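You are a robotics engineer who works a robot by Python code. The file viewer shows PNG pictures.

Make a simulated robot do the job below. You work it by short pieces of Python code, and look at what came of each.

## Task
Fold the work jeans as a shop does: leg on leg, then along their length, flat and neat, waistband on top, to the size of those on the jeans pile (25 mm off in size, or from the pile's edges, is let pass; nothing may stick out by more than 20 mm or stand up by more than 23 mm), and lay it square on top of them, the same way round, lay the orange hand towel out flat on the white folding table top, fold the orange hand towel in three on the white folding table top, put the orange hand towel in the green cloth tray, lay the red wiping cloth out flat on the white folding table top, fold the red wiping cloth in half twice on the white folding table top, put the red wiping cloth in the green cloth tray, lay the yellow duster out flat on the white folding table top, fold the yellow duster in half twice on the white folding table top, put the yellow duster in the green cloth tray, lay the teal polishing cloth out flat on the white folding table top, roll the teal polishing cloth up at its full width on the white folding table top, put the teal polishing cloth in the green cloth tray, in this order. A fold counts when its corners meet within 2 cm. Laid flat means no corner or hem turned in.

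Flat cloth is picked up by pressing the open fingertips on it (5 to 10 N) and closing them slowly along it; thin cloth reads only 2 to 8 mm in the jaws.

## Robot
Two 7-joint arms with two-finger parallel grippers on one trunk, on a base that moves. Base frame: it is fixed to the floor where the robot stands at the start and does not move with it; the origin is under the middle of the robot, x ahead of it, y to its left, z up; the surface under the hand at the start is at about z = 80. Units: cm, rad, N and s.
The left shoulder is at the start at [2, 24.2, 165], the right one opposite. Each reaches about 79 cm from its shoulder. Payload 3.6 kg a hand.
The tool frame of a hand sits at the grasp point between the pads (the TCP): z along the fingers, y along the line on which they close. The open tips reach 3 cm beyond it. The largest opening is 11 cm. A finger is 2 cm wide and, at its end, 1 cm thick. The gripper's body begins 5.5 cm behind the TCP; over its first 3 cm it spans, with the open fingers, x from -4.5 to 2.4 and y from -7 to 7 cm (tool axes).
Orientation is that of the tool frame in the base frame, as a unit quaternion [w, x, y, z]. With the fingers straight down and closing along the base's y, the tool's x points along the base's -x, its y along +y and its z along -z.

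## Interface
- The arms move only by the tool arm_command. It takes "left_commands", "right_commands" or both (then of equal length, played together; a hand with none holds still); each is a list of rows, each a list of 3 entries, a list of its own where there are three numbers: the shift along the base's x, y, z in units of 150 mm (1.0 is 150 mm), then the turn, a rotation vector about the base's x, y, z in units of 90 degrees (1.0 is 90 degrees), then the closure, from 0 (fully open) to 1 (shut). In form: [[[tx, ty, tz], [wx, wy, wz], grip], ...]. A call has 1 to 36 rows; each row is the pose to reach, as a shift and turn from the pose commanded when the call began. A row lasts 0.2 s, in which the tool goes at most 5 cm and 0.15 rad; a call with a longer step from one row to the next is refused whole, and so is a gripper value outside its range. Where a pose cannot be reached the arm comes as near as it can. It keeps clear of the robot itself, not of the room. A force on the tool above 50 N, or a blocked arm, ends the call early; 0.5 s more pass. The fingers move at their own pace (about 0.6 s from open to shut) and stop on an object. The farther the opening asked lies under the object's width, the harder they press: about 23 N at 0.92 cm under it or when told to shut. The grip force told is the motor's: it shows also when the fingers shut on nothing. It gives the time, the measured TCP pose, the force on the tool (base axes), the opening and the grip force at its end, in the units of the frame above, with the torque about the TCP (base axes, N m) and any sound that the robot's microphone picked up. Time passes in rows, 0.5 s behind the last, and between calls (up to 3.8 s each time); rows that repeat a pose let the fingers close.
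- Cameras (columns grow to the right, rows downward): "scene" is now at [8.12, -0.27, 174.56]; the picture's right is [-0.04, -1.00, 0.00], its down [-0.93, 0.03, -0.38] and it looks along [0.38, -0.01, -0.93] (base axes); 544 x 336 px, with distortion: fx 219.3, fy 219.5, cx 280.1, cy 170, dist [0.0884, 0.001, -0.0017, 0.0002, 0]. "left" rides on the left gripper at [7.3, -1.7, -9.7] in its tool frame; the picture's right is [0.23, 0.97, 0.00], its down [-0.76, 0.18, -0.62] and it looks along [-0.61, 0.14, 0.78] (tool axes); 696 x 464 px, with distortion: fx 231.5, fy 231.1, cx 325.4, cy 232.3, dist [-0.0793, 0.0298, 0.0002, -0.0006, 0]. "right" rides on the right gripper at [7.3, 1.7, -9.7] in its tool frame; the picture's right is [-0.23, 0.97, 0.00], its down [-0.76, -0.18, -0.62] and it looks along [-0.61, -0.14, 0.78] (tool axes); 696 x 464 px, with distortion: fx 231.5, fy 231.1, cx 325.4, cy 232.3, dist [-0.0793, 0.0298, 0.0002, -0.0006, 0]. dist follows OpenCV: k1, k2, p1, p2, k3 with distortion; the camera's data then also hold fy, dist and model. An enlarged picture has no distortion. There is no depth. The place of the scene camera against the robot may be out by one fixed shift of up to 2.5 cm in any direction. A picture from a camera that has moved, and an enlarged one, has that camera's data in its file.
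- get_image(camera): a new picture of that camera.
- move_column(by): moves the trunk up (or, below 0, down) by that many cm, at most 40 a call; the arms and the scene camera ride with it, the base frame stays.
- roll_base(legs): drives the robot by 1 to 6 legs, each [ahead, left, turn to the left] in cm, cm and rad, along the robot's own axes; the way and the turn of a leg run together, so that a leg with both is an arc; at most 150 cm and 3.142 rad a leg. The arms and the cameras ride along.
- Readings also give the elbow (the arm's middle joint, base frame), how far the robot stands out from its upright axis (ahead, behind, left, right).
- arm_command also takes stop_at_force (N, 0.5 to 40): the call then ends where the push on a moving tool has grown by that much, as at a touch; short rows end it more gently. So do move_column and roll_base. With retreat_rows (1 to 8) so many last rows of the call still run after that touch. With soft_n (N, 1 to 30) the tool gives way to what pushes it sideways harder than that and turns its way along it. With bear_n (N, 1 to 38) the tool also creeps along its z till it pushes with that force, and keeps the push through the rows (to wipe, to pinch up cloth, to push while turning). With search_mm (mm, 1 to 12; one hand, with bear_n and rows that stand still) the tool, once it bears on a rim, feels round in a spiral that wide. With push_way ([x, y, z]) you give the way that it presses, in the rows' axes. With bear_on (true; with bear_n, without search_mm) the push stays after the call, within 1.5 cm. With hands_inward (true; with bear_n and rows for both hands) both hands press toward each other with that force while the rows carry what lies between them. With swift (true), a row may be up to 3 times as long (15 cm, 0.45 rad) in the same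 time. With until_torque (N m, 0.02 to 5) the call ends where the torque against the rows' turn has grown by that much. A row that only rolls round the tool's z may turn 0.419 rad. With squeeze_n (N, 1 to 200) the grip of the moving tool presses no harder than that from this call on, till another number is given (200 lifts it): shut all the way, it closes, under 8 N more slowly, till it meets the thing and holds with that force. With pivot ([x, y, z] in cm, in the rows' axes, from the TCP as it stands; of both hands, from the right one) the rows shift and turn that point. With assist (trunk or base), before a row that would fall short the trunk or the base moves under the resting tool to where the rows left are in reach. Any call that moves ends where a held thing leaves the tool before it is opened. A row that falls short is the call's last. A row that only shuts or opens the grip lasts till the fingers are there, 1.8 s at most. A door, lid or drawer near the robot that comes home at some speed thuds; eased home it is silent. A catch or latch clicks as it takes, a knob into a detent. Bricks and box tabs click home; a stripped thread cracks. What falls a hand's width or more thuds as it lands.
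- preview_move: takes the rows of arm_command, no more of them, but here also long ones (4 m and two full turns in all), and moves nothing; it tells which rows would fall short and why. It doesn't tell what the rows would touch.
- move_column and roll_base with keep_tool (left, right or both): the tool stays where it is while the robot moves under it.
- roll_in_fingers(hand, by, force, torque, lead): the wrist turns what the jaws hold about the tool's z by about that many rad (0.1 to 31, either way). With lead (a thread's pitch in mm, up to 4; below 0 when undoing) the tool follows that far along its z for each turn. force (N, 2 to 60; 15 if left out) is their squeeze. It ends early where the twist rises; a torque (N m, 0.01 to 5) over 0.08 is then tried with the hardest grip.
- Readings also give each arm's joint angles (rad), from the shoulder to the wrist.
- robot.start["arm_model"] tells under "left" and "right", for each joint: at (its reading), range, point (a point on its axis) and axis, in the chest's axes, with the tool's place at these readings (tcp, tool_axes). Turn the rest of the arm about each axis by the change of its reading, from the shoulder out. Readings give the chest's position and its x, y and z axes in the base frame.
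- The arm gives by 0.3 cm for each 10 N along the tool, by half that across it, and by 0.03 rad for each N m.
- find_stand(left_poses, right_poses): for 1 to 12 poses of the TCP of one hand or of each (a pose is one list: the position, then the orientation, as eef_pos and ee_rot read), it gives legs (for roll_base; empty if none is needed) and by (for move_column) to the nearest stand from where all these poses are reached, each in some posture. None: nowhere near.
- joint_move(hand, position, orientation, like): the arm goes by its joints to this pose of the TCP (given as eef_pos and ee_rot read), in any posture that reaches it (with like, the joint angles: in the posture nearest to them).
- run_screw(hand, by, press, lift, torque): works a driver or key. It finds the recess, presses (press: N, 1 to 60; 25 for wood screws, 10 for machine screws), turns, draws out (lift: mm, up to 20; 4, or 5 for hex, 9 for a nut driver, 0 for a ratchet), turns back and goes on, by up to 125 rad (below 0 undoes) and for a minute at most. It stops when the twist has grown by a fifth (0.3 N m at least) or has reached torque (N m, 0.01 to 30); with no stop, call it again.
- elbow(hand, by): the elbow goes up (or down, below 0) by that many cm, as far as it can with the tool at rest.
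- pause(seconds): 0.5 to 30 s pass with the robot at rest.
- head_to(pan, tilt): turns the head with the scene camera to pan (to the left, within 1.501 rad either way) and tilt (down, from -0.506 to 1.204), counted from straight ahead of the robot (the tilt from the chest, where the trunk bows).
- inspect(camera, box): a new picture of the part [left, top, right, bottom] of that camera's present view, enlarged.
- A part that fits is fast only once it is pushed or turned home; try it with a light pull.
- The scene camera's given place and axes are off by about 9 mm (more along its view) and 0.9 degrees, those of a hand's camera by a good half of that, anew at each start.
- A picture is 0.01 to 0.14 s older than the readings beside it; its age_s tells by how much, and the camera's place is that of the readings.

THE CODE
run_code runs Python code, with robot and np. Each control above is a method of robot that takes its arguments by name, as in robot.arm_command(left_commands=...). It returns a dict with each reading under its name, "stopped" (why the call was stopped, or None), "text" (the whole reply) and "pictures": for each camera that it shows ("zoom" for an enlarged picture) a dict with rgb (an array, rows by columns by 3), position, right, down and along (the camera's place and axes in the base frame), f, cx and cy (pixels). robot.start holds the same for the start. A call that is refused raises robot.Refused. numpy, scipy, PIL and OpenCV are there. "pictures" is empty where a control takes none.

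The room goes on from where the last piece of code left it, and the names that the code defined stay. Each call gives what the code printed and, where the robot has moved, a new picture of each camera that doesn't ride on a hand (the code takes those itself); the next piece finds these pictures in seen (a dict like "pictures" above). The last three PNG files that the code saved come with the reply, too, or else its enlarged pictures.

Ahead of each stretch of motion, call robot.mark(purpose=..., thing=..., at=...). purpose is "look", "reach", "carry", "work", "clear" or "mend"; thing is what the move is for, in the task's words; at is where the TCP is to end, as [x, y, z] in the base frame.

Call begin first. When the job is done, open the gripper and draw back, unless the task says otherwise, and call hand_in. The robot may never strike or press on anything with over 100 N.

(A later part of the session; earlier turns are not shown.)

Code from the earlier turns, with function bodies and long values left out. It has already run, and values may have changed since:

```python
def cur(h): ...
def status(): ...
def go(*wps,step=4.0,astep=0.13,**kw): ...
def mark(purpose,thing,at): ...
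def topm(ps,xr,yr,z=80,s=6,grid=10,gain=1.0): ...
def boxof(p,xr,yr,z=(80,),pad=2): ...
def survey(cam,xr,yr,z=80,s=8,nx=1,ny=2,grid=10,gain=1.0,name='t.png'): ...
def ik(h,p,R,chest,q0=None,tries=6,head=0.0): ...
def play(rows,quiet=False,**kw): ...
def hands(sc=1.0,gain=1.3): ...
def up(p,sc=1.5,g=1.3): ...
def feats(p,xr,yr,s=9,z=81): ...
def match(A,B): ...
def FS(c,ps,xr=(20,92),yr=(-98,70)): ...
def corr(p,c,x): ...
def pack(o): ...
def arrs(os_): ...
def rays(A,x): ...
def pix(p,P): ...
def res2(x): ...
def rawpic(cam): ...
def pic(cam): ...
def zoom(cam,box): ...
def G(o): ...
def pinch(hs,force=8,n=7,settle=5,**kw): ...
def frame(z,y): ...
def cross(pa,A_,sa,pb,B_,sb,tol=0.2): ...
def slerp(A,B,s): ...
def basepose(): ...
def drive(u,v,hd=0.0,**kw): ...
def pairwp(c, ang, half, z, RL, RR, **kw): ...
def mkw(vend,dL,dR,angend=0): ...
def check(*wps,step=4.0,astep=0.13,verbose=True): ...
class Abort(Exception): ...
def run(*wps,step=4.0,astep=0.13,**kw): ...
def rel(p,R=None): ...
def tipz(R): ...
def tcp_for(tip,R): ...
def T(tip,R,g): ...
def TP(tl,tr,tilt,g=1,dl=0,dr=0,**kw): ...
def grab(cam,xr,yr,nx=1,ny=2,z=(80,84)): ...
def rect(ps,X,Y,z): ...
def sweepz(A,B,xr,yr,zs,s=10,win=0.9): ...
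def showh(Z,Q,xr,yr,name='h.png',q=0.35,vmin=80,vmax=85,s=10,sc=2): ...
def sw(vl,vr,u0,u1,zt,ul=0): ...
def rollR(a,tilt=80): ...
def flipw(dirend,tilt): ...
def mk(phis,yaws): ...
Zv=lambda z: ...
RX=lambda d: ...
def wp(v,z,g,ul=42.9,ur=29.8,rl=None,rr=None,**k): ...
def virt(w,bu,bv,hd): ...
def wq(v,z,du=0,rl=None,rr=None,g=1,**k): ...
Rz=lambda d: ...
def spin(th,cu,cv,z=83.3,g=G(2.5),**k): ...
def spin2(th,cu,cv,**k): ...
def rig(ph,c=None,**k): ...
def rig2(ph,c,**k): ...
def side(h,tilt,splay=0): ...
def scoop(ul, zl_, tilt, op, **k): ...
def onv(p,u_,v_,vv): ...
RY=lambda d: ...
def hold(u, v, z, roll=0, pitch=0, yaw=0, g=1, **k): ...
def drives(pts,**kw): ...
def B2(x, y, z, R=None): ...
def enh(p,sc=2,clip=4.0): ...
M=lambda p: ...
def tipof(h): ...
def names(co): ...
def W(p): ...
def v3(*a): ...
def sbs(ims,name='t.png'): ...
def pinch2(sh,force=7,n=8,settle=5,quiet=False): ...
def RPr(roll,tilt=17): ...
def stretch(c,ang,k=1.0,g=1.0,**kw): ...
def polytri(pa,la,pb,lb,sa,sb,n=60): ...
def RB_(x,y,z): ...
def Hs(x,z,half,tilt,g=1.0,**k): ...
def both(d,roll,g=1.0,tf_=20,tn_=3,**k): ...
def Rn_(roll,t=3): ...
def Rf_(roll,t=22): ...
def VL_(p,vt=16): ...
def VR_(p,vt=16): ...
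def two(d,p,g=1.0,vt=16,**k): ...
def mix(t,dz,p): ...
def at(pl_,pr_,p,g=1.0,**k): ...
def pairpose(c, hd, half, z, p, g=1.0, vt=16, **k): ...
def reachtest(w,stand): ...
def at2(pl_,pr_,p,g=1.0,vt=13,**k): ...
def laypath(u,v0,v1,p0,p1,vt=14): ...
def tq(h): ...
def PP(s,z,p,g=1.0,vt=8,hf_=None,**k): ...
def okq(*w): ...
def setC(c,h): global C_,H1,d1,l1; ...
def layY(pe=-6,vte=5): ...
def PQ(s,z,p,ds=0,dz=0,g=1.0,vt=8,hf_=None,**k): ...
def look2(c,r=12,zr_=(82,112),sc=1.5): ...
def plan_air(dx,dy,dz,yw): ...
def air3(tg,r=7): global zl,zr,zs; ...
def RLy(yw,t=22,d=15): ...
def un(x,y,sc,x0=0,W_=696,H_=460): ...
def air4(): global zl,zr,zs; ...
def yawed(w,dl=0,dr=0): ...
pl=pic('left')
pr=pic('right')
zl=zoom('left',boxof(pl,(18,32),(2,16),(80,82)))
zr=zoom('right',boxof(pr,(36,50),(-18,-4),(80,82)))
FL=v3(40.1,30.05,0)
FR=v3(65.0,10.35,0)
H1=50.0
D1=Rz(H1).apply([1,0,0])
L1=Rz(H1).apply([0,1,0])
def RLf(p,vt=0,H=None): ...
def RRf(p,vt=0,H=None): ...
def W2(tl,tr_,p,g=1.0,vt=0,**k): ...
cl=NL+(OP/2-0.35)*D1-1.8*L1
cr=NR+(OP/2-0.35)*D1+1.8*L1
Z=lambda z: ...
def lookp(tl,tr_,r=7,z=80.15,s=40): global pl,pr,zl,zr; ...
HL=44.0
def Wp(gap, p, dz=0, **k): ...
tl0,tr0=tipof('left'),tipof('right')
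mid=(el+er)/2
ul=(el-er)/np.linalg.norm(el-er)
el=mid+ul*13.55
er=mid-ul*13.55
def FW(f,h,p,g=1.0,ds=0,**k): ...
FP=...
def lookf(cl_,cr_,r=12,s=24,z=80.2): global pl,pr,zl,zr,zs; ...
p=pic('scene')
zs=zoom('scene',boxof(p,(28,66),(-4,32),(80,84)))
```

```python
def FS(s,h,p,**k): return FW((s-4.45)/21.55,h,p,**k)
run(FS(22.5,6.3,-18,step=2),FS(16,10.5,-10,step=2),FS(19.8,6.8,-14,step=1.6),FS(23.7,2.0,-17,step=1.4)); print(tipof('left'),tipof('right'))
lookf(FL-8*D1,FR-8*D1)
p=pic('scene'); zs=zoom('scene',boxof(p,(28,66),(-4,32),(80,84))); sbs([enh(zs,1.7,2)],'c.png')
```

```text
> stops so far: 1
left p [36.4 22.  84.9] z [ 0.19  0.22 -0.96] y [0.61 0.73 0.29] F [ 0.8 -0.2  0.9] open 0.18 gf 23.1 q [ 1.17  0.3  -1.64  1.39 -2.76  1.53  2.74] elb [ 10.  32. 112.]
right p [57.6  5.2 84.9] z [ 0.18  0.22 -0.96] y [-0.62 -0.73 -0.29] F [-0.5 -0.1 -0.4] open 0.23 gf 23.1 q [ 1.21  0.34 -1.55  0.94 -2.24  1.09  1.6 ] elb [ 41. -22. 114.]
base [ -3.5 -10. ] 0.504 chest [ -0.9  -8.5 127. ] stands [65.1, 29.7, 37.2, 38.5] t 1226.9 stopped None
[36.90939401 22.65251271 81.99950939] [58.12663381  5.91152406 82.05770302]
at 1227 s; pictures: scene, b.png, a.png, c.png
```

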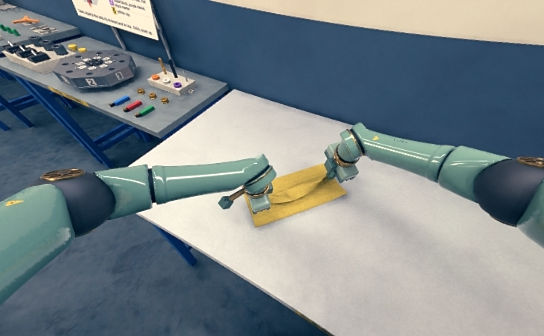

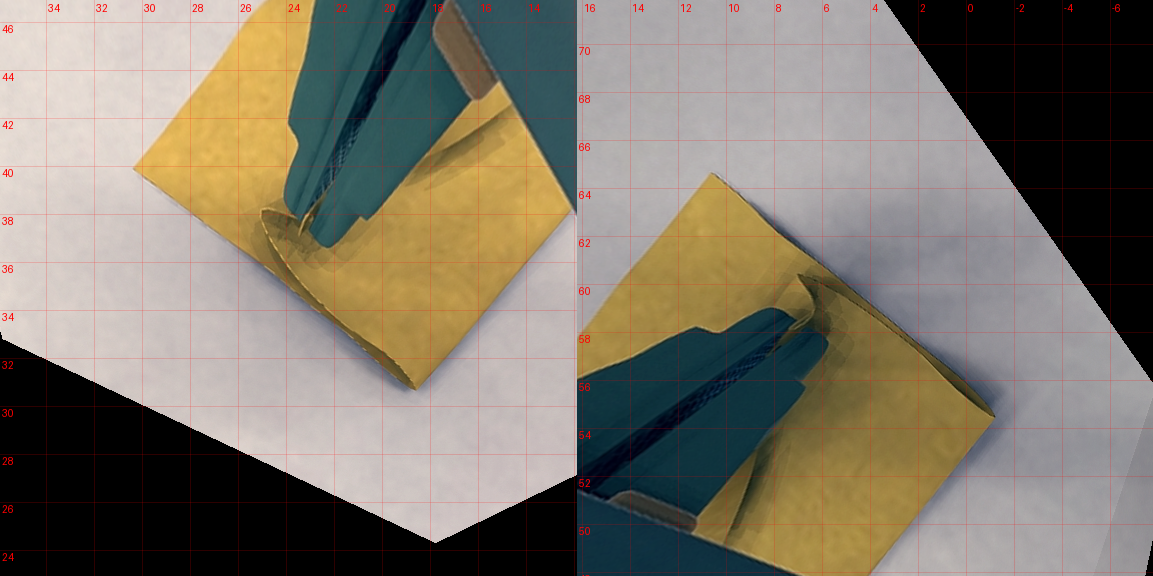

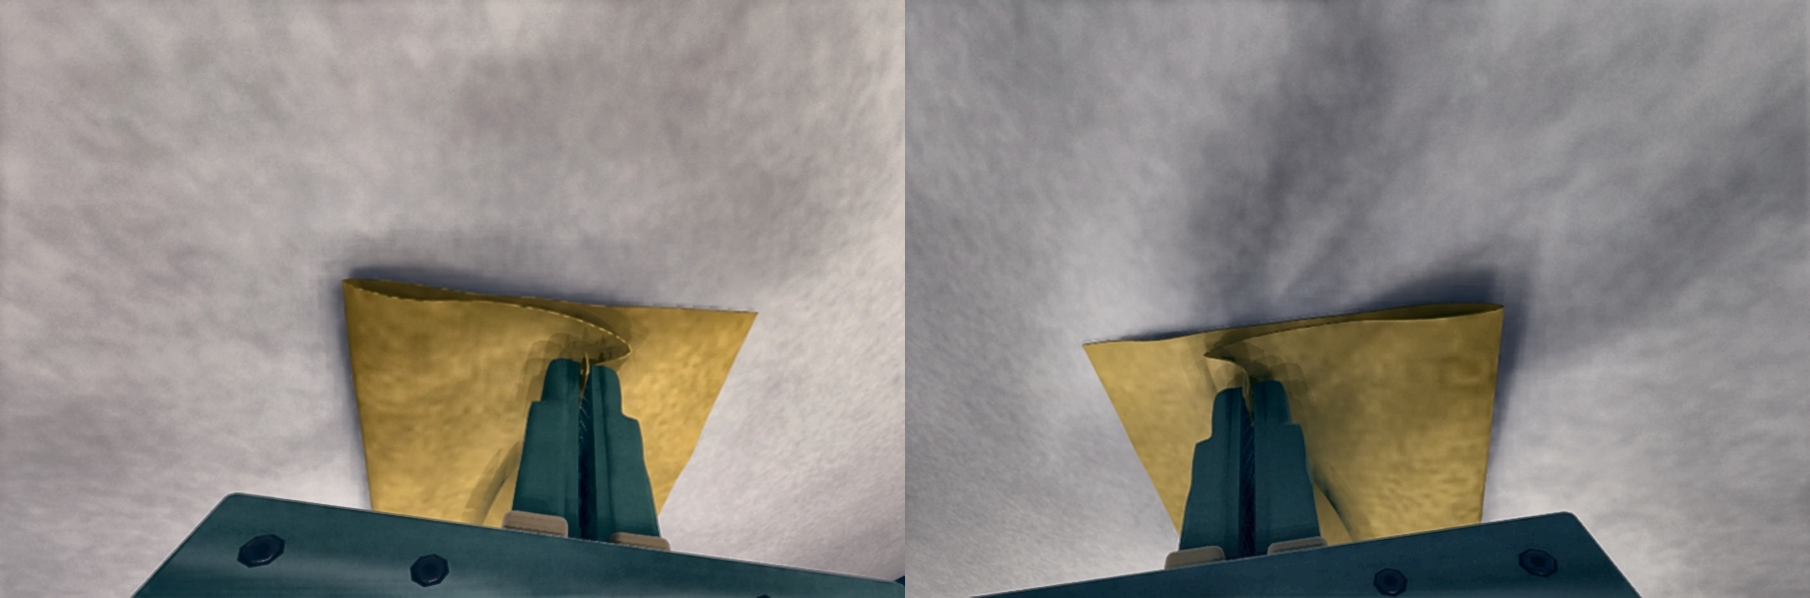

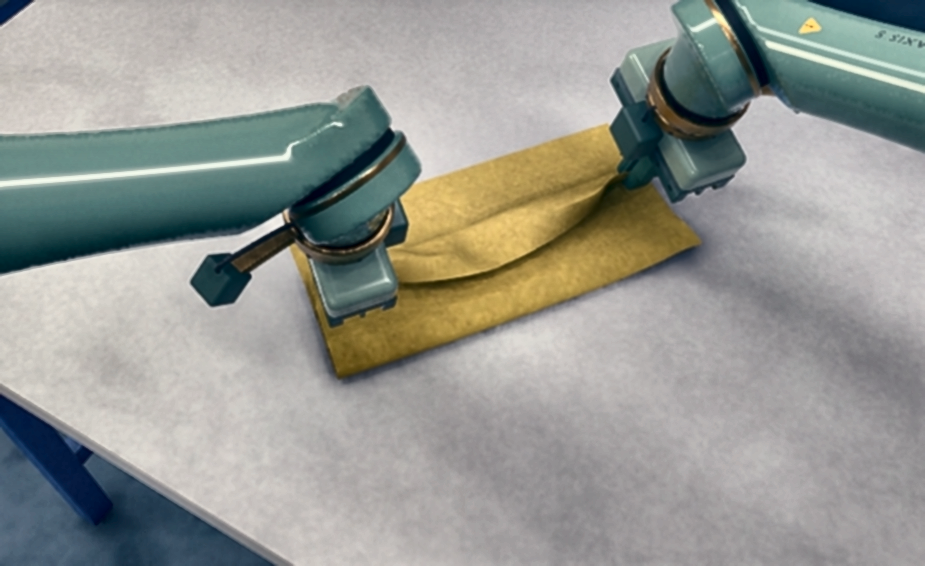

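```python
w1=FS(23.7,2.4,-19,g=G(4.0),ds=1.8,n=4); w2=FS(23.7,2.6,-28,g=G(4.0),ds=6.0,step=1.3); w3=FS(23.7,8,-28,g=G(4.0),ds=6.5,step=2.5)
w4=dict(left=T(v3(36,33,92),RLf(-15,8,35),G(4.0)),right=T(v3(58,3,92),RRf(-20,0,35),G(4.0)))
print(check(w1,w2,w3,w4)); run(w1,w2,w3,w4)
lookf(FL-8*D1,FR-8*D1)
psv=survey('scene',(24,70),(-8,38),z=80.3,s=18,nx=2,ny=2,grid=5,gain=1.1,name='c.png')
```

```text
True
  > stops so far: 1
left p [35.1 32.9 94.9] z [ 0.29  0.04 -0.96] y [0.79 0.55 0.26] F [-0.2 -0.6  0.3] open 3.99 gf 0.2 q [ 1.35  0.68 -1.56  1.57 -2.35  1.35  2.24] elb [  3.  41. 119.]
right p [57.   2.4 94.6] z [ 0.29  0.2  -0.94] y [-0.77 -0.53 -0.35] F [ 0.4  0.7 -0.1] open 4.0 gf 0.1 q [ 1.35  0.57 -1.56  1.4  -2.44  1.33  2.04] elb [ 43. -29. 119.]
base [ -3.5 -10. ] 0.504 chest [ -0.7  -8.6 127. ] stands [62.9, 29.7, 48.1, 45.2] t 1230.2 stopped None
at 1230 s; pictures: scene, b.png, a.png, c.png
```

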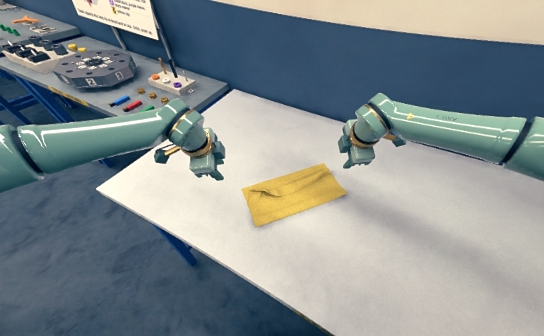

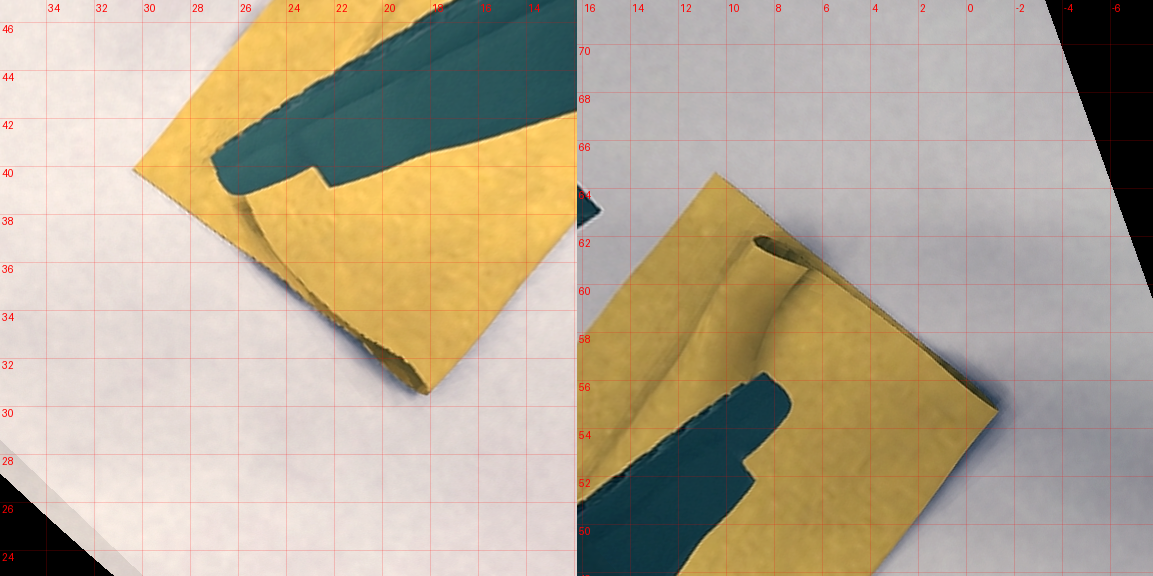

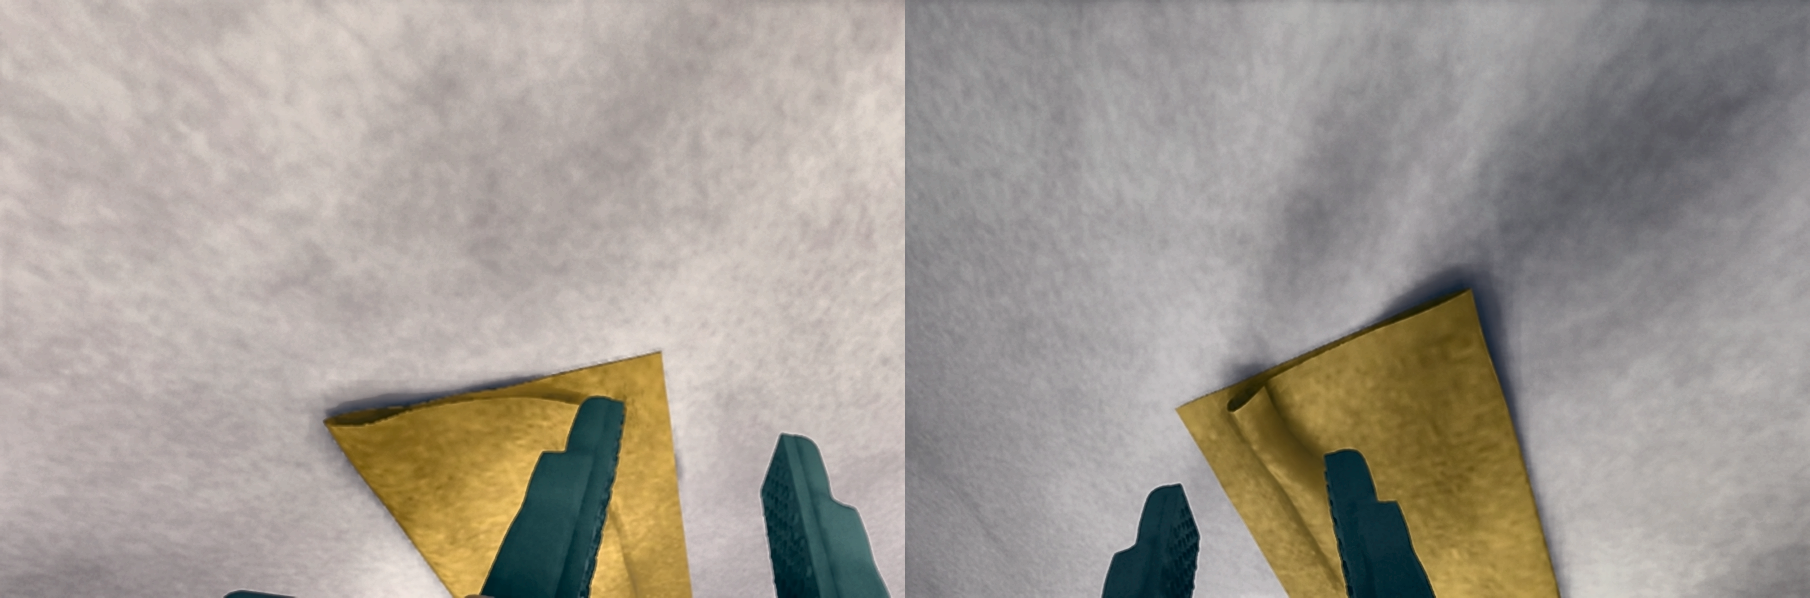

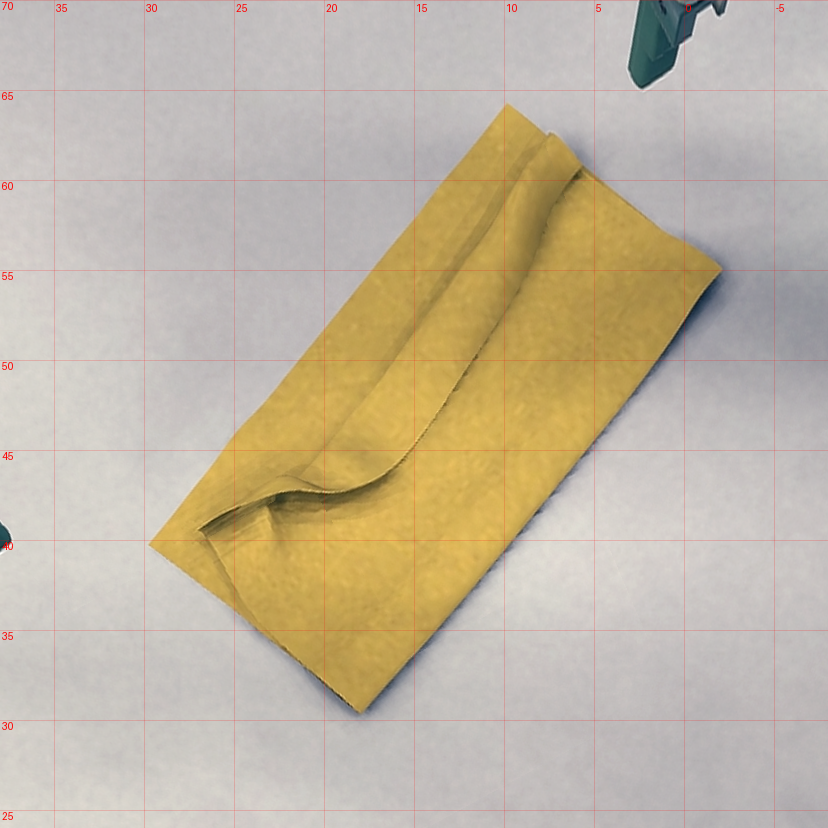

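```python
p=pic('scene'); zs=zoom('scene',boxof(p,(36,50),(12,31),(80,84))); pr=pic('right'); zr=zoom('right',boxof(pr,(37,50),(12,30),(80,84))); pl=pic('left'); zl=zoom('left',boxof(pl,(37,50),(12,30),(80,84)))
sbs([enh(zs,1.5,2.5),enh(zl,1.3,2.5)],'a.png'); sbs([enh(zr,1.3,2.5)],'b.png')
M_=v3(52.3,20.5,0)
def Pe(e,l,z=0): return M_-e*D1+l*L1+Z(z)
def el_(X): X=np.asarray(X); return np.round([-(X-M_)@D1,(X-M_)@L1,X[2]-80],1)
print(el_(v3(39.9,30.4,80)),el_(v3(64.65,10.55,80)))
```

```text
[ 0.4 15.9  0. ] [ -0.3 -15.9   0. ]
at 1230 s; pictures: a.png, b.png
```

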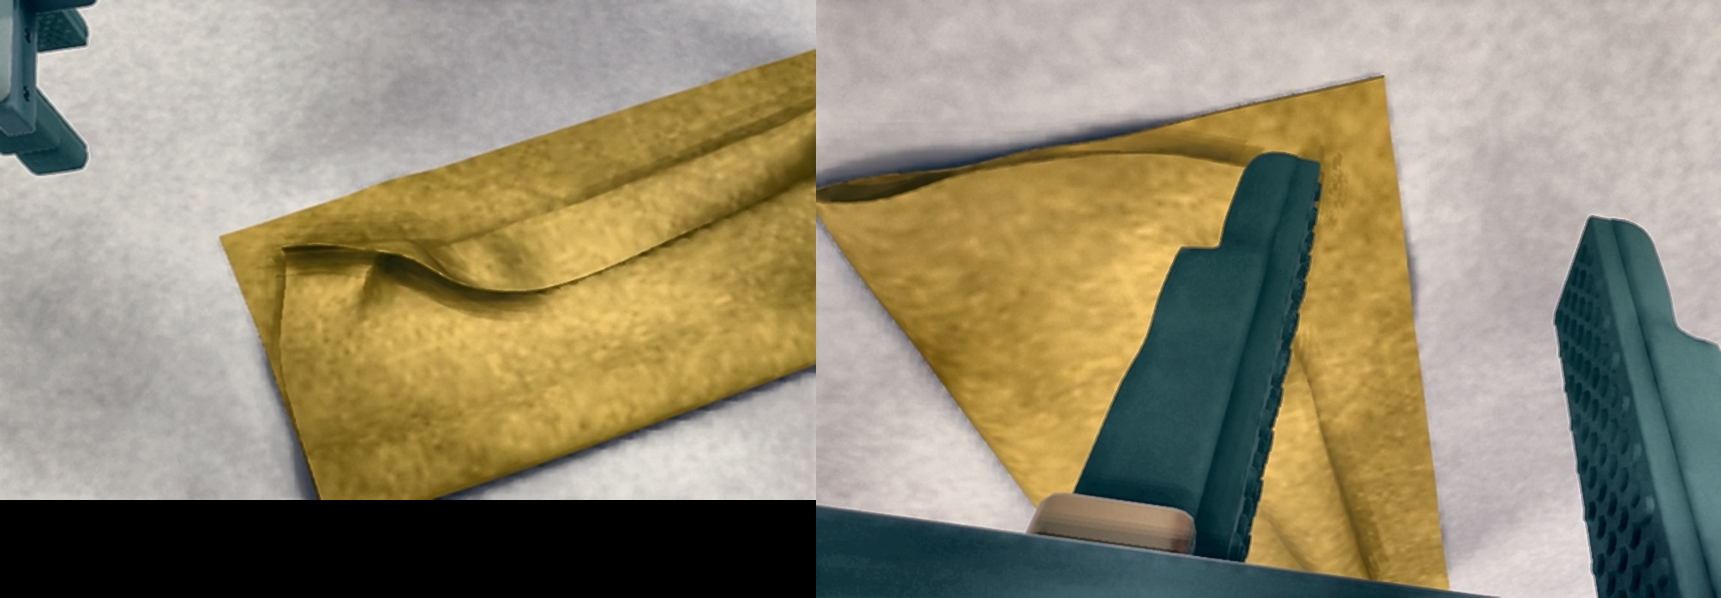

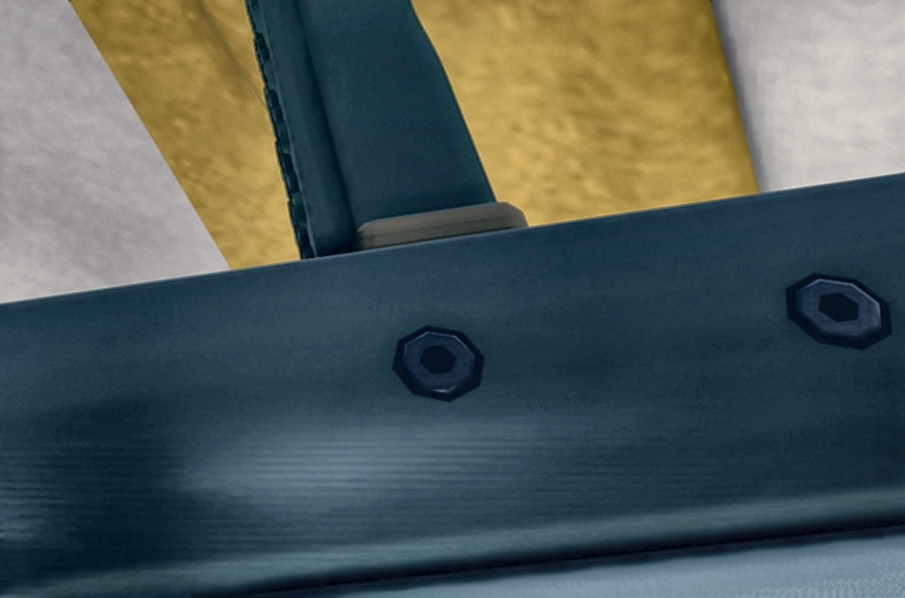

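```python
mark('mend','yellow duster',Pe(3,12,84))
RLs=RLf(-24,20); RRs=RRf(-26,6)
w1=dict(left=T(Pe(11.5,12.3,86),RLs,1.0),right=T(Pe(14,-6,90),RRs,1.0))
w2=dict(left=T(Pe(10.8,11.3,81.3),RLs,1.0),right=T(Pe(13,-3,88),RRs,1.0),step=2)
w3=dict(left=T(Pe(2.6,11.6,81.3),RLs,1.0),right=(),step=1.2)
print(check(w1,w2,w3)); run(w1,w2,w3)
def lookY():
    global zs,zl,zr,pl,pr
    p=pic('scene'); zs=zoom('scene',boxof(p,(30,66),(-2,32),(80,83))); pr=pic('right'); zr=zoom('right',boxof(pr,(38,64),(4,28),(80,83))); pl=pic('left'); zl=zoom('left',boxof(pl,(35,52),(12,32),(80,83)))
    sbs([enh(zs,1.8,2.5)],'a.png'); sbs([enh(zl,1.3,2.5),enh(zr,1.3,2.5)],'b.png'); topm([p,zs],(26,68),(-6,36),80.4,20,5,1.1).save('c.png')
lookY()
```

```text
PREVIEW(14 rows): left hand would fall short: row 4, 5, 6, 7, 8 (row 4: joint 5, 7 at its end (1 is at the shoulder); short by 1.3 cm and 0.035 rad; another posture of the arm reaches the last pose; with assist the robot looks for a place from which the rows are in reach)
False
PREVIEW(14 rows): left hand would fall short: row 4, 5, 6, 7, 8 (row 4: joint 5, 7 at its end (1 is at the shoulder); short by 1.3 cm and 0.035 rad; another posture of the arm reaches the last pose; with assist the robot looks for a place from which the rows are in reach)
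Traceback (most recent call last):
  File "code385", line 6, in <module>
    print(check(w1,w2,w3)); run(w1,w2,w3)
                            ~~~^^^^^^^^^^
  File "code52", line 12, in run
    if not check(*wps,step=step,astep=astep): raise Abort('preview')
                                              ^^^^^^^^^^^^^^^^^^^^^^
Abort: preview
at 1230 s; pictures: scene
```

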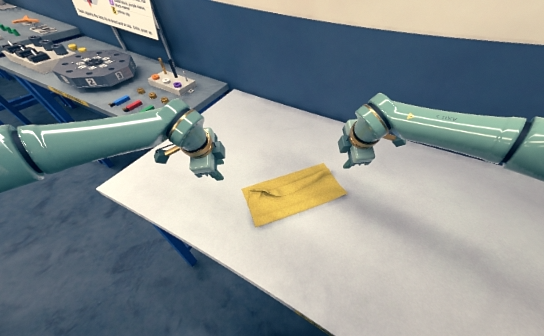

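```python
RLs=RLf(-16,22,42); RRs=RRf(-26,6)
w1=dict(left=T(Pe(11.5,12.3,86),RLs,1.0),right=T(Pe(14,-6,90),RRs,1.0))
w2=dict(left=T(Pe(10.8,11.3,81.2),RLs,1.0),right=T(Pe(13,-3,88),RRs,1.0),step=2)
w3=dict(left=T(Pe(2.6,11.6,81.2),RLs,1.0),right=(),step=1.2)
def lookY():
    global zs,zl,zr,pl,pr
    p=pic('scene'); zs=zoom('scene',boxof(p,(30,66),(-2,32),(80,83))); pr=pic('right'); zr=zoom('right',boxof(pr,(38,64),(4,28),(80,83))); pl=pic('left'); zl=zoom('left',boxof(pl,(35,52),(12,32),(80,83)))
    sbs([enh(zs,1.8,2.5)],'a.png'); sbs([enh(zl,1.3,2.5),enh(zr,1.3,2.5)],'b.png'); topm([p,zs],(26,68),(-6,36),80.4,20,5,1.1).save('c.png')
run(w1,w2,w3); lookY()
```

```text
> stops so far: 1
left p [40.5 26.3 83.9] z [ 0.44 -0.11 -0.89] y [0.72 0.64 0.27] F [ 0.4  0.  -0.5] open 0.03 gf 16.7 q [ 1.06  0.44 -1.46  1.23 -2.34  0.93  2.36] elb [  6.  35. 111.]
right p [45.6  7.3 90.6] z [ 0.2   0.39 -0.9 ] y [-0.58 -0.69 -0.43] F [ 0.4  0.3 -0.5] open 0.01 gf 16.0 q [ 1.22  0.54 -1.58  1.65 -2.57  1.16  2.12] elb [ 42. -28. 115.]
base [ -3.5 -10. ] 0.504 chest [ -0.8  -8.5 127.1] stands [59.8, 29.7, 41.7, 44.1] t 1233.5 stopped None
at 1234 s; pictures: scene, a.png, b.png, c.png
```

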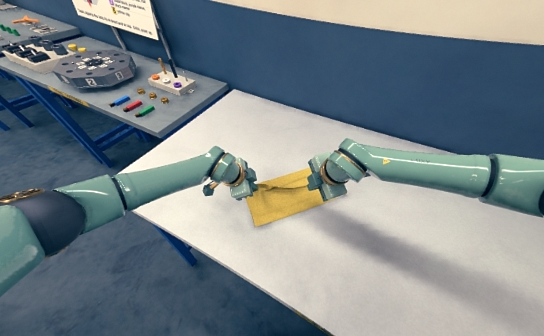

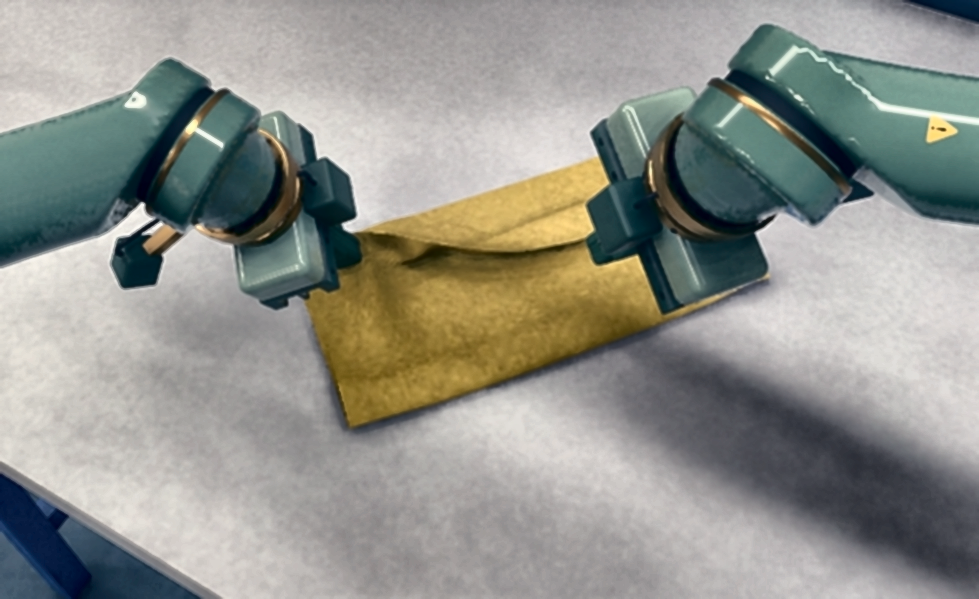

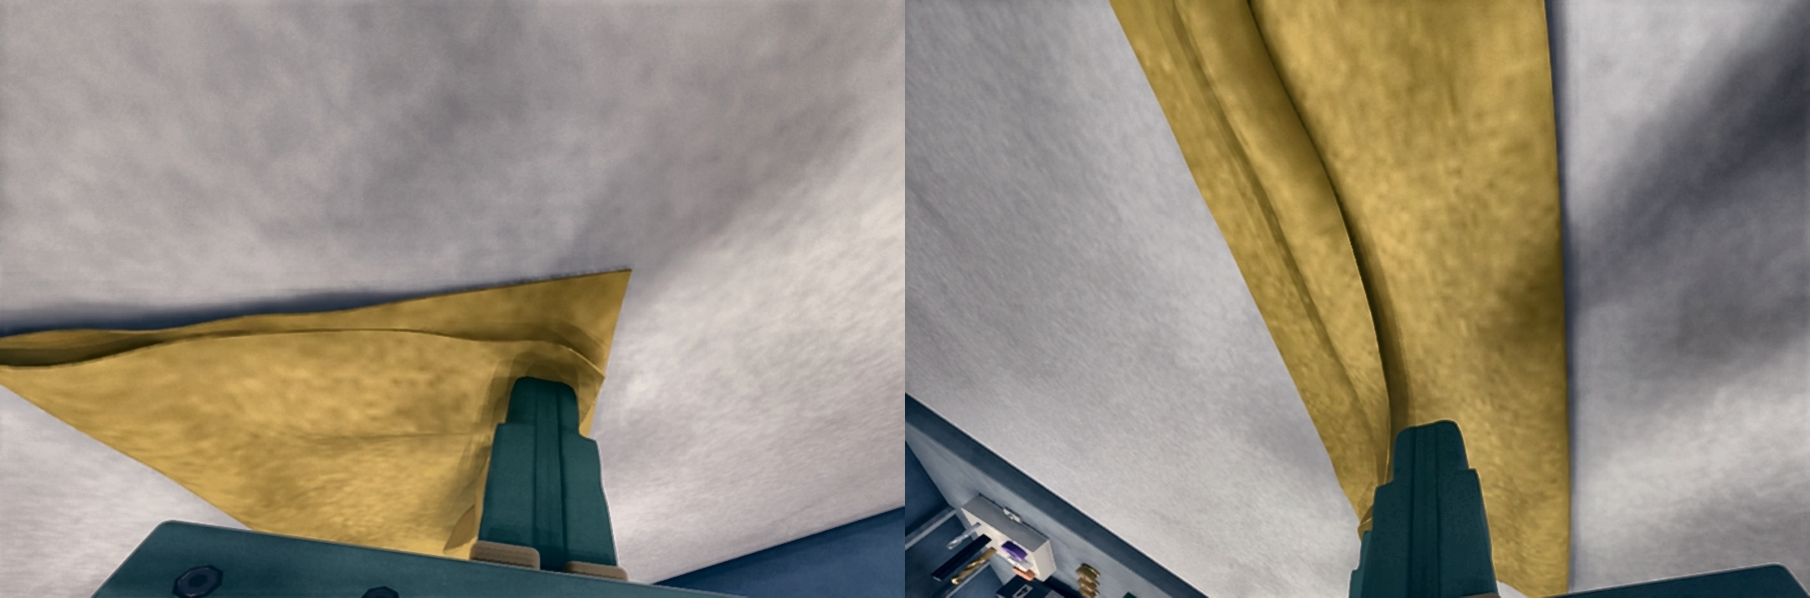

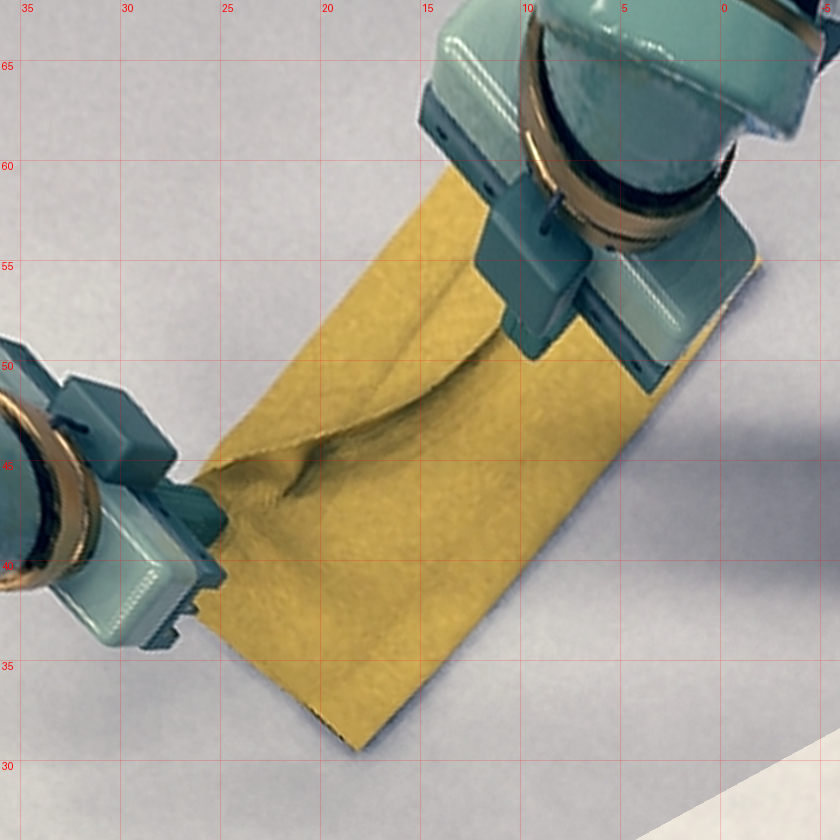

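```python
s_=cur('left')
go(dict(left=(s_[0]+[0,0,-0.4],s_[1],1.0),n=4),bear_n=3,push_way=[0,0,-1],bear_on=True)
RRs=RRf(-27,4); RRs2=RRf(-33,2)
w=[dict(right=T(Pe(11,3,83),RRs,1.0),step=2.5),dict(right=T(Pe(10.2,3.5,81.15),RRs,1.0),step=1.5),dict(right=T(Pe(3.2,3,81.15),RRs2,1.0),step=1.2),dict(right=T(Pe(2.4,0,81.15),RRs2,1.0),step=1.2),dict(right=T(Pe(2.2,-6,81.15),RRs2,1.0),step=1.2)]
print(check(*w,dict(right=T(Pe(1.8,-16,81.15),RRs2,1.0))))
run(*w); lookY()
```

```text
> stops so far: 1
left p [40.6 26.4 83.4] z [ 0.44 -0.11 -0.89] y [0.72 0.64 0.28] F [ 0.4 -0.5  7.4] open 0.03 gf 16.4 q [ 1.05  0.43 -1.46  1.22 -2.34  0.92  2.36] elb [  5.  35. 110.]
right p [45.6  7.3 90.6] z [ 0.19  0.39 -0.9 ] y [-0.58 -0.69 -0.43] F [ 0.5 -0.7  0. ] open 0.01 gf 15.9 q [ 1.22  0.54 -1.58  1.65 -2.56  1.16  2.12] elb [ 42. -28. 115.]
base [ -3.5 -10. ] 0.504 chest [ -0.9  -8.6 127.1] stands [59.7, 29.7, 41.5, 44.1] t 1234.7 stopped None
True
  > stops so far: 1
left p [40.6 26.4 83.4] z [ 0.44 -0.11 -0.89] y [0.72 0.64 0.28] F [-0.7  0.5  3.5] open 0.03 gf 16.9 q [ 1.06  0.43 -1.46  1.22 -2.34  0.92  2.36] elb [  5.  35. 110.]
right p [54.5 13.7 83.7] z [ 0.33  0.44 -0.83] y [-0.53 -0.64 -0.55] F [-1.1 -0.4  0. ] open 0.01 gf 15.8 q [ 1.12  0.23 -1.53  0.94 -2.46  0.78  1.94] elb [ 38. -19. 111.]
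base [ -3.5 -10. ] 0.504 chest [ -0.9  -8.5 127.1] stands [64.8, 29.7, 41.5, 35.1] t 1239.5 stopped None
at 1239 s; pictures: scene, a.png, b.png, c.png
```

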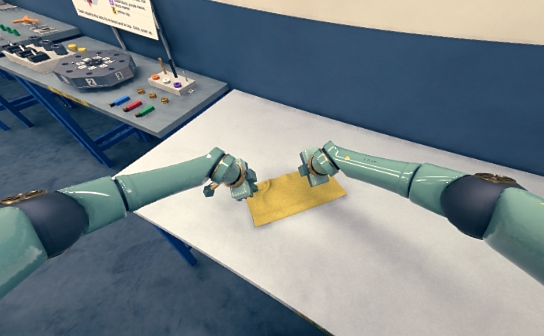

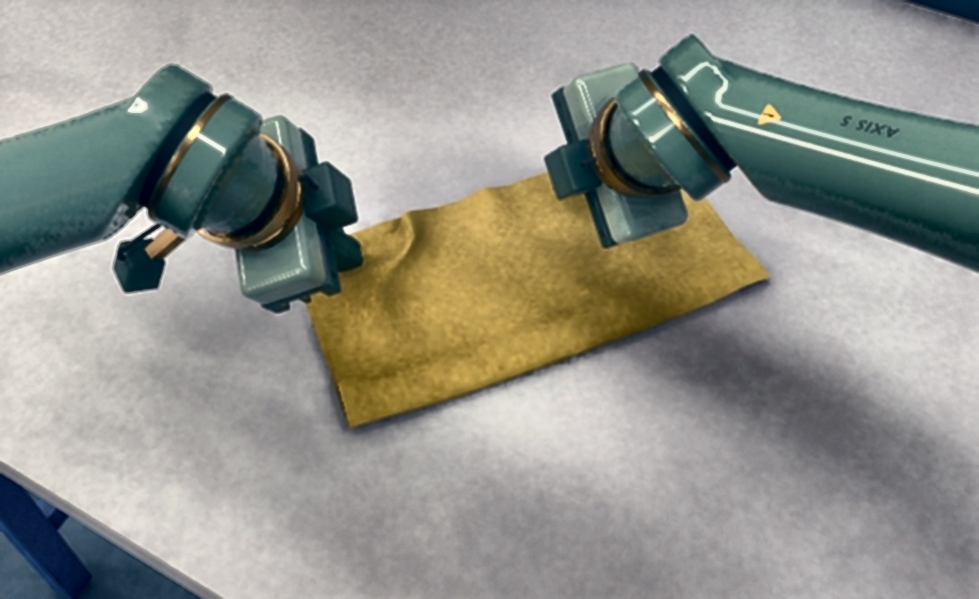

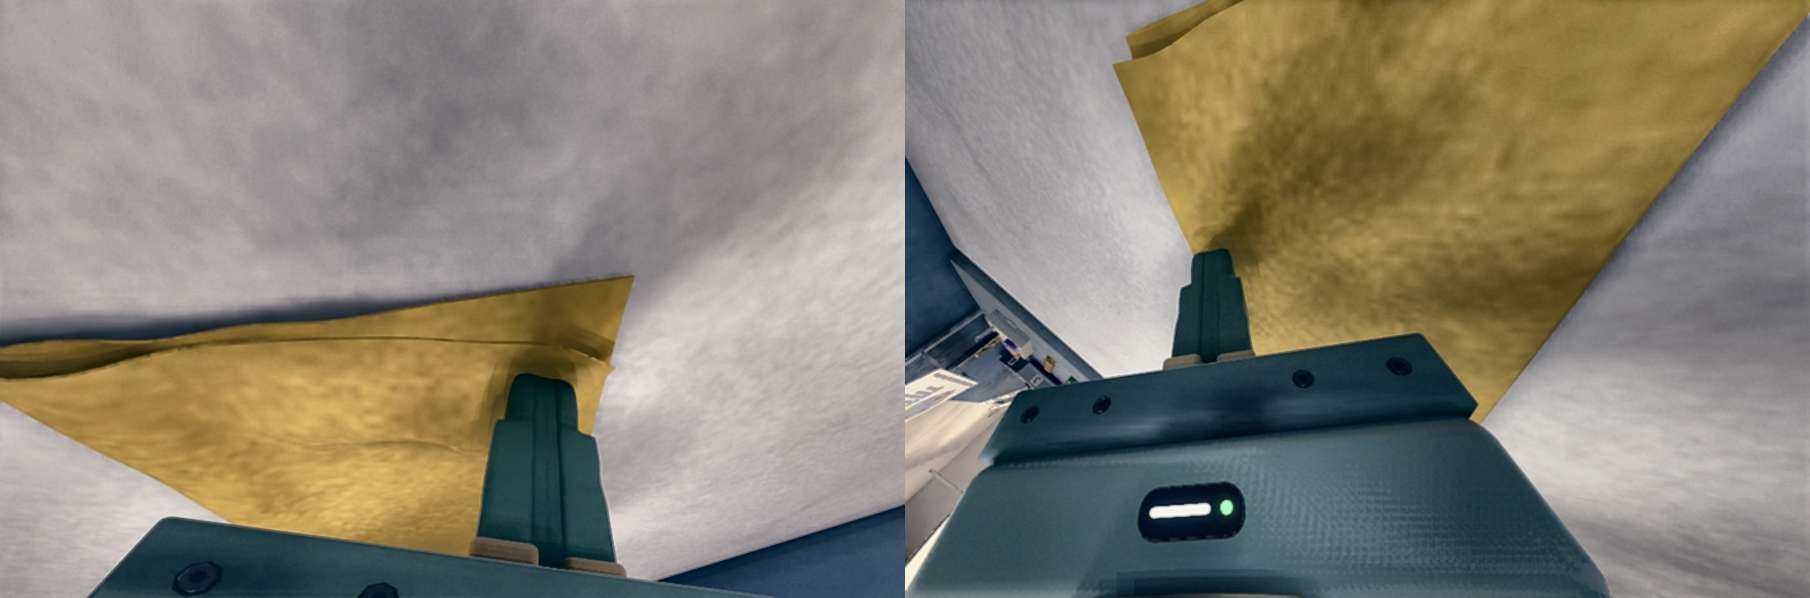

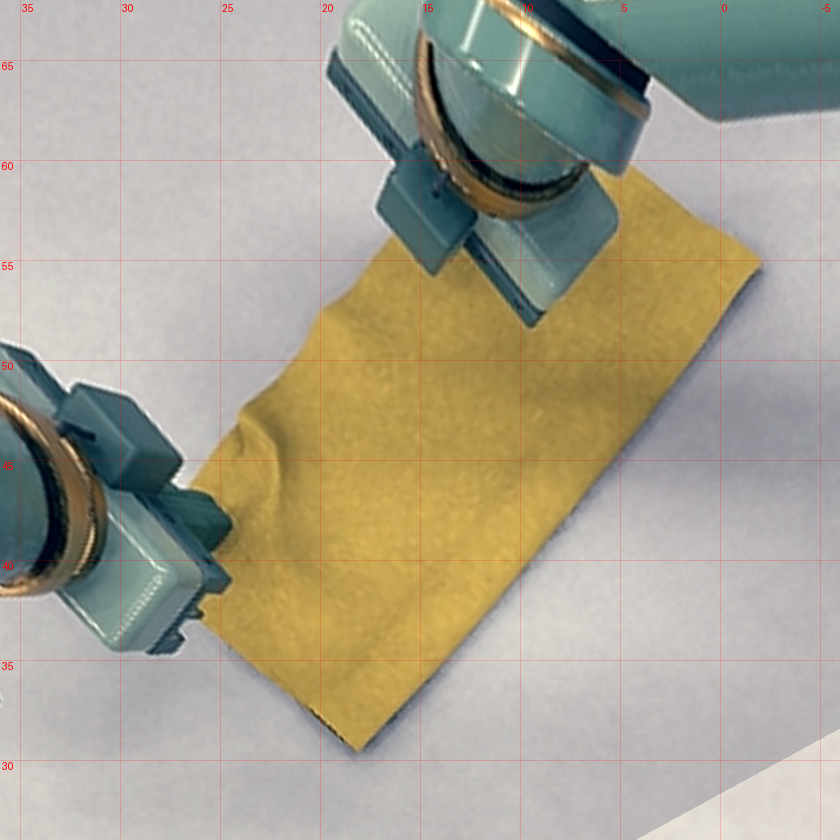

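```python
sl,sr=cur('left'),cur('right')
wA=dict(left=(sl[0],sl[1],1.0),right=(sr[0]+[0,0,-0.3],sr[1],1.0),n=4)
wB=dict(left=(sl[0]+L1*2.5,sl[1],1.0),right=(sr[0]+[0,0,-0.3],sr[1],1.0),n=6)
go(wA,wB,bear_n=3.0,push_way=[0,0,-1]); lookY()
```

```text
> stops so far: 1
left p [38.7 27.9 83.4] z [ 0.44 -0.11 -0.89] y [0.71 0.64 0.28] F [ 1.4 -1.2  3.5] open 0.03 gf 17.2 q [ 1.04  0.5  -1.45  1.29 -2.34  0.91  2.35] elb [  4.  36. 110.]
right p [54.5 13.8 83.1] z [ 0.33  0.44 -0.83] y [-0.53 -0.64 -0.55] F [-0.5 -1.1  3.2] open 0.01 gf 16.2 q [ 1.11  0.21 -1.52  0.9  -2.45  0.76  1.93] elb [ 38. -19. 111.]
base [ -3.5 -10. ] 0.504 chest [ -0.9  -8.6 127.1] stands [64.8, 29.7, 43.7, 34.6] t 1242.0 stopped None
at 1242 s; pictures: scene, a.png, b.png, c.png
```

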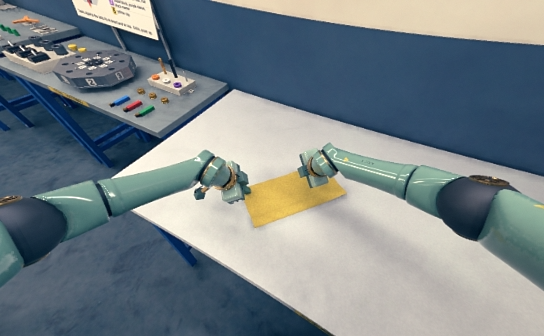

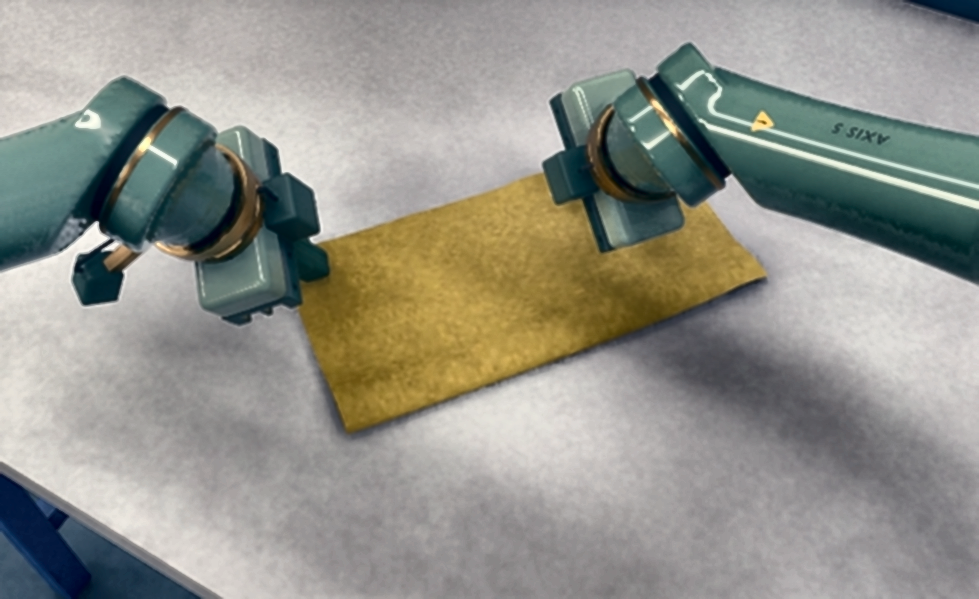

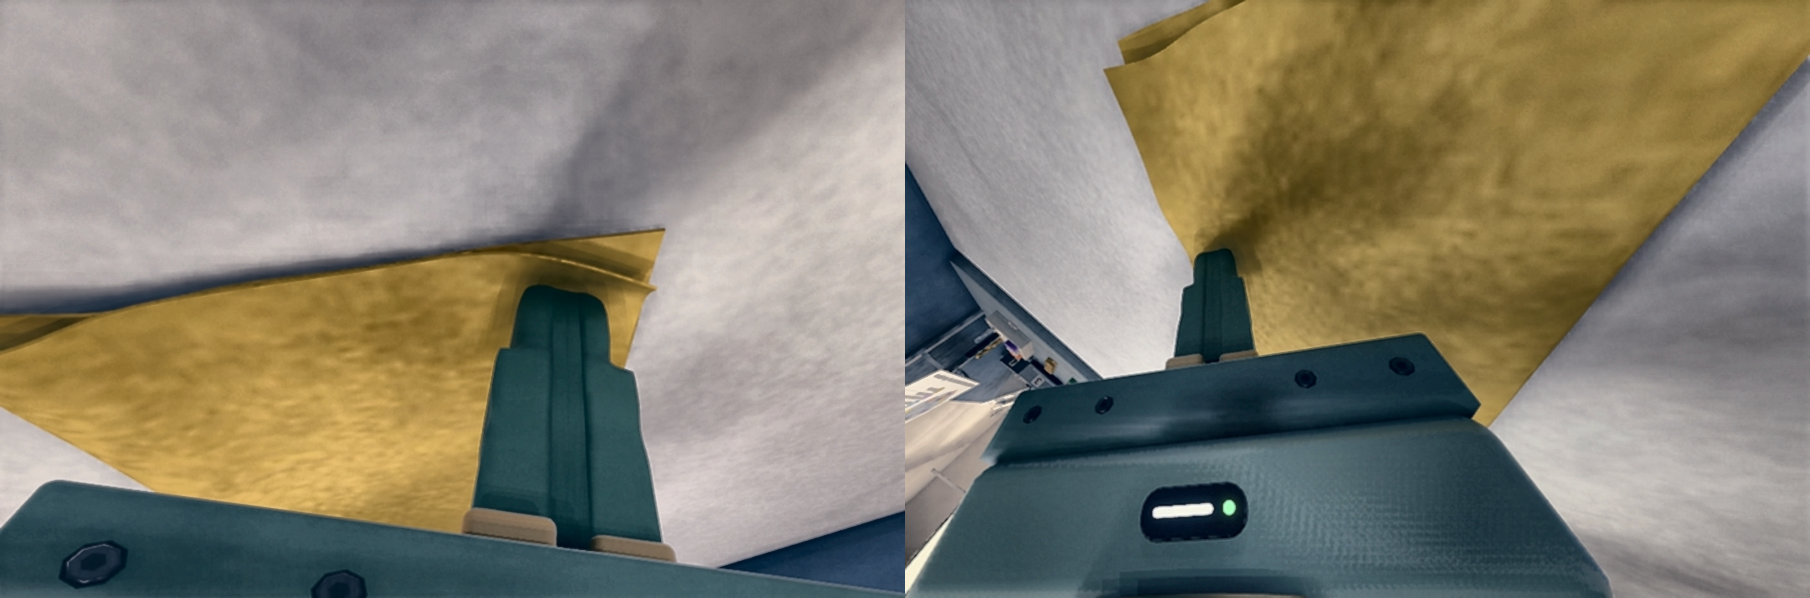

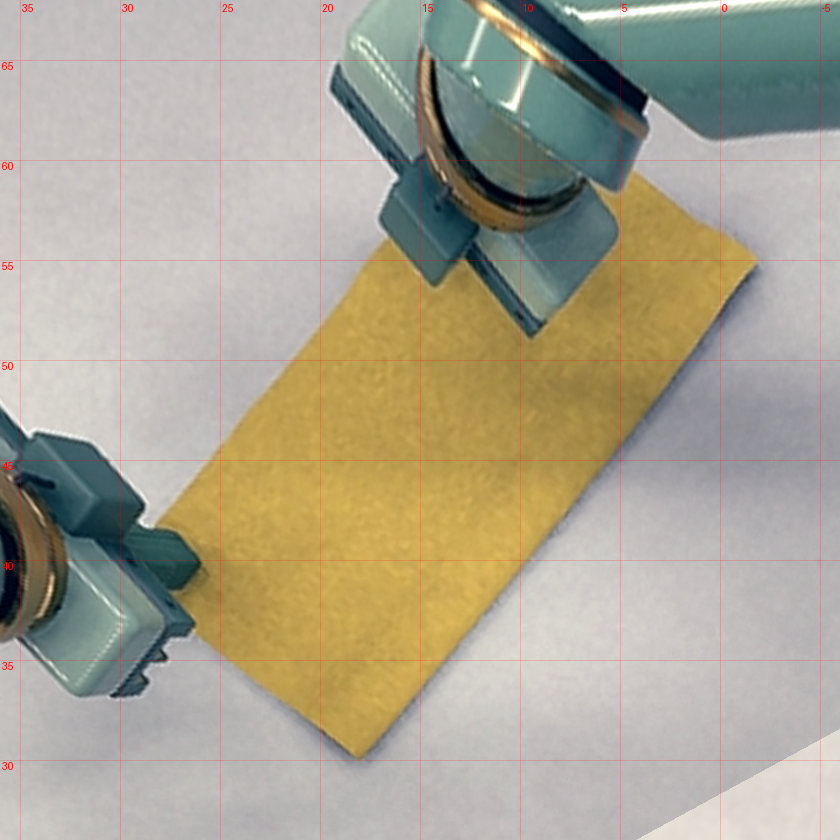

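```python
mark('clear','yellow duster',(40,10,95))
sl,sr=cur('left'),cur('right')
bu,bv,hr=basepose(); HD=np.degrees(hr)
w1=dict(left=(sl[0]+[0,0,2.5],sl[1],1.0),right=(sr[0]+[0,0,2.5],sr[1],1.0),step=1.5)
w2=pairpose(RB_(36,19,0)[:2],HD-12,9.5,92,-4,g=G(3.8),vt=13)
print(check(w1,w2))
H2=H1-90
for stand in [(-3,22,-28),(-3,19,-28),(-2.5,20,-24),(-4.5,23,-33),(-3,25,-28)]:
    print(stand,[reachtest(pairpose(Pe(7.6,l_)[:2],H2,5.5,z,p,vt=13),stand)[:75] for (l_,z,p) in [(14.2,80.5,-1),(0,90,-8),(-10,82,-18),(-14,82,-30)]])
```

```text
True
(-3, 22, -28) ['every row is in reach', 'every row is in reach', 'every row is in reach', 'every row is in reach']
(-3, 19, -28) ['every row is in reach', 'every row is in reach', 'every row is in reach', 'every row is in reach']
(-2.5, 20, -24) ['every row is in reach', 'every row is in reach', 'every row is in reach', 'every row is in reach']
(-4.5, 23, -33) ['every row is in reach', 'every row is in reach', 'right hand would fall short: row 1 (row 1: joint 2 at its end (1 is at the ', 'right hand would fall short: row 1 (row 1: joint 2 at its end (1 is at the ']
(-3, 25, -28) ['every row is in reach', 'every row is in reach', 'every row is in reach', 'every row is in reach']
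at 1242 s; pictures: scene
```

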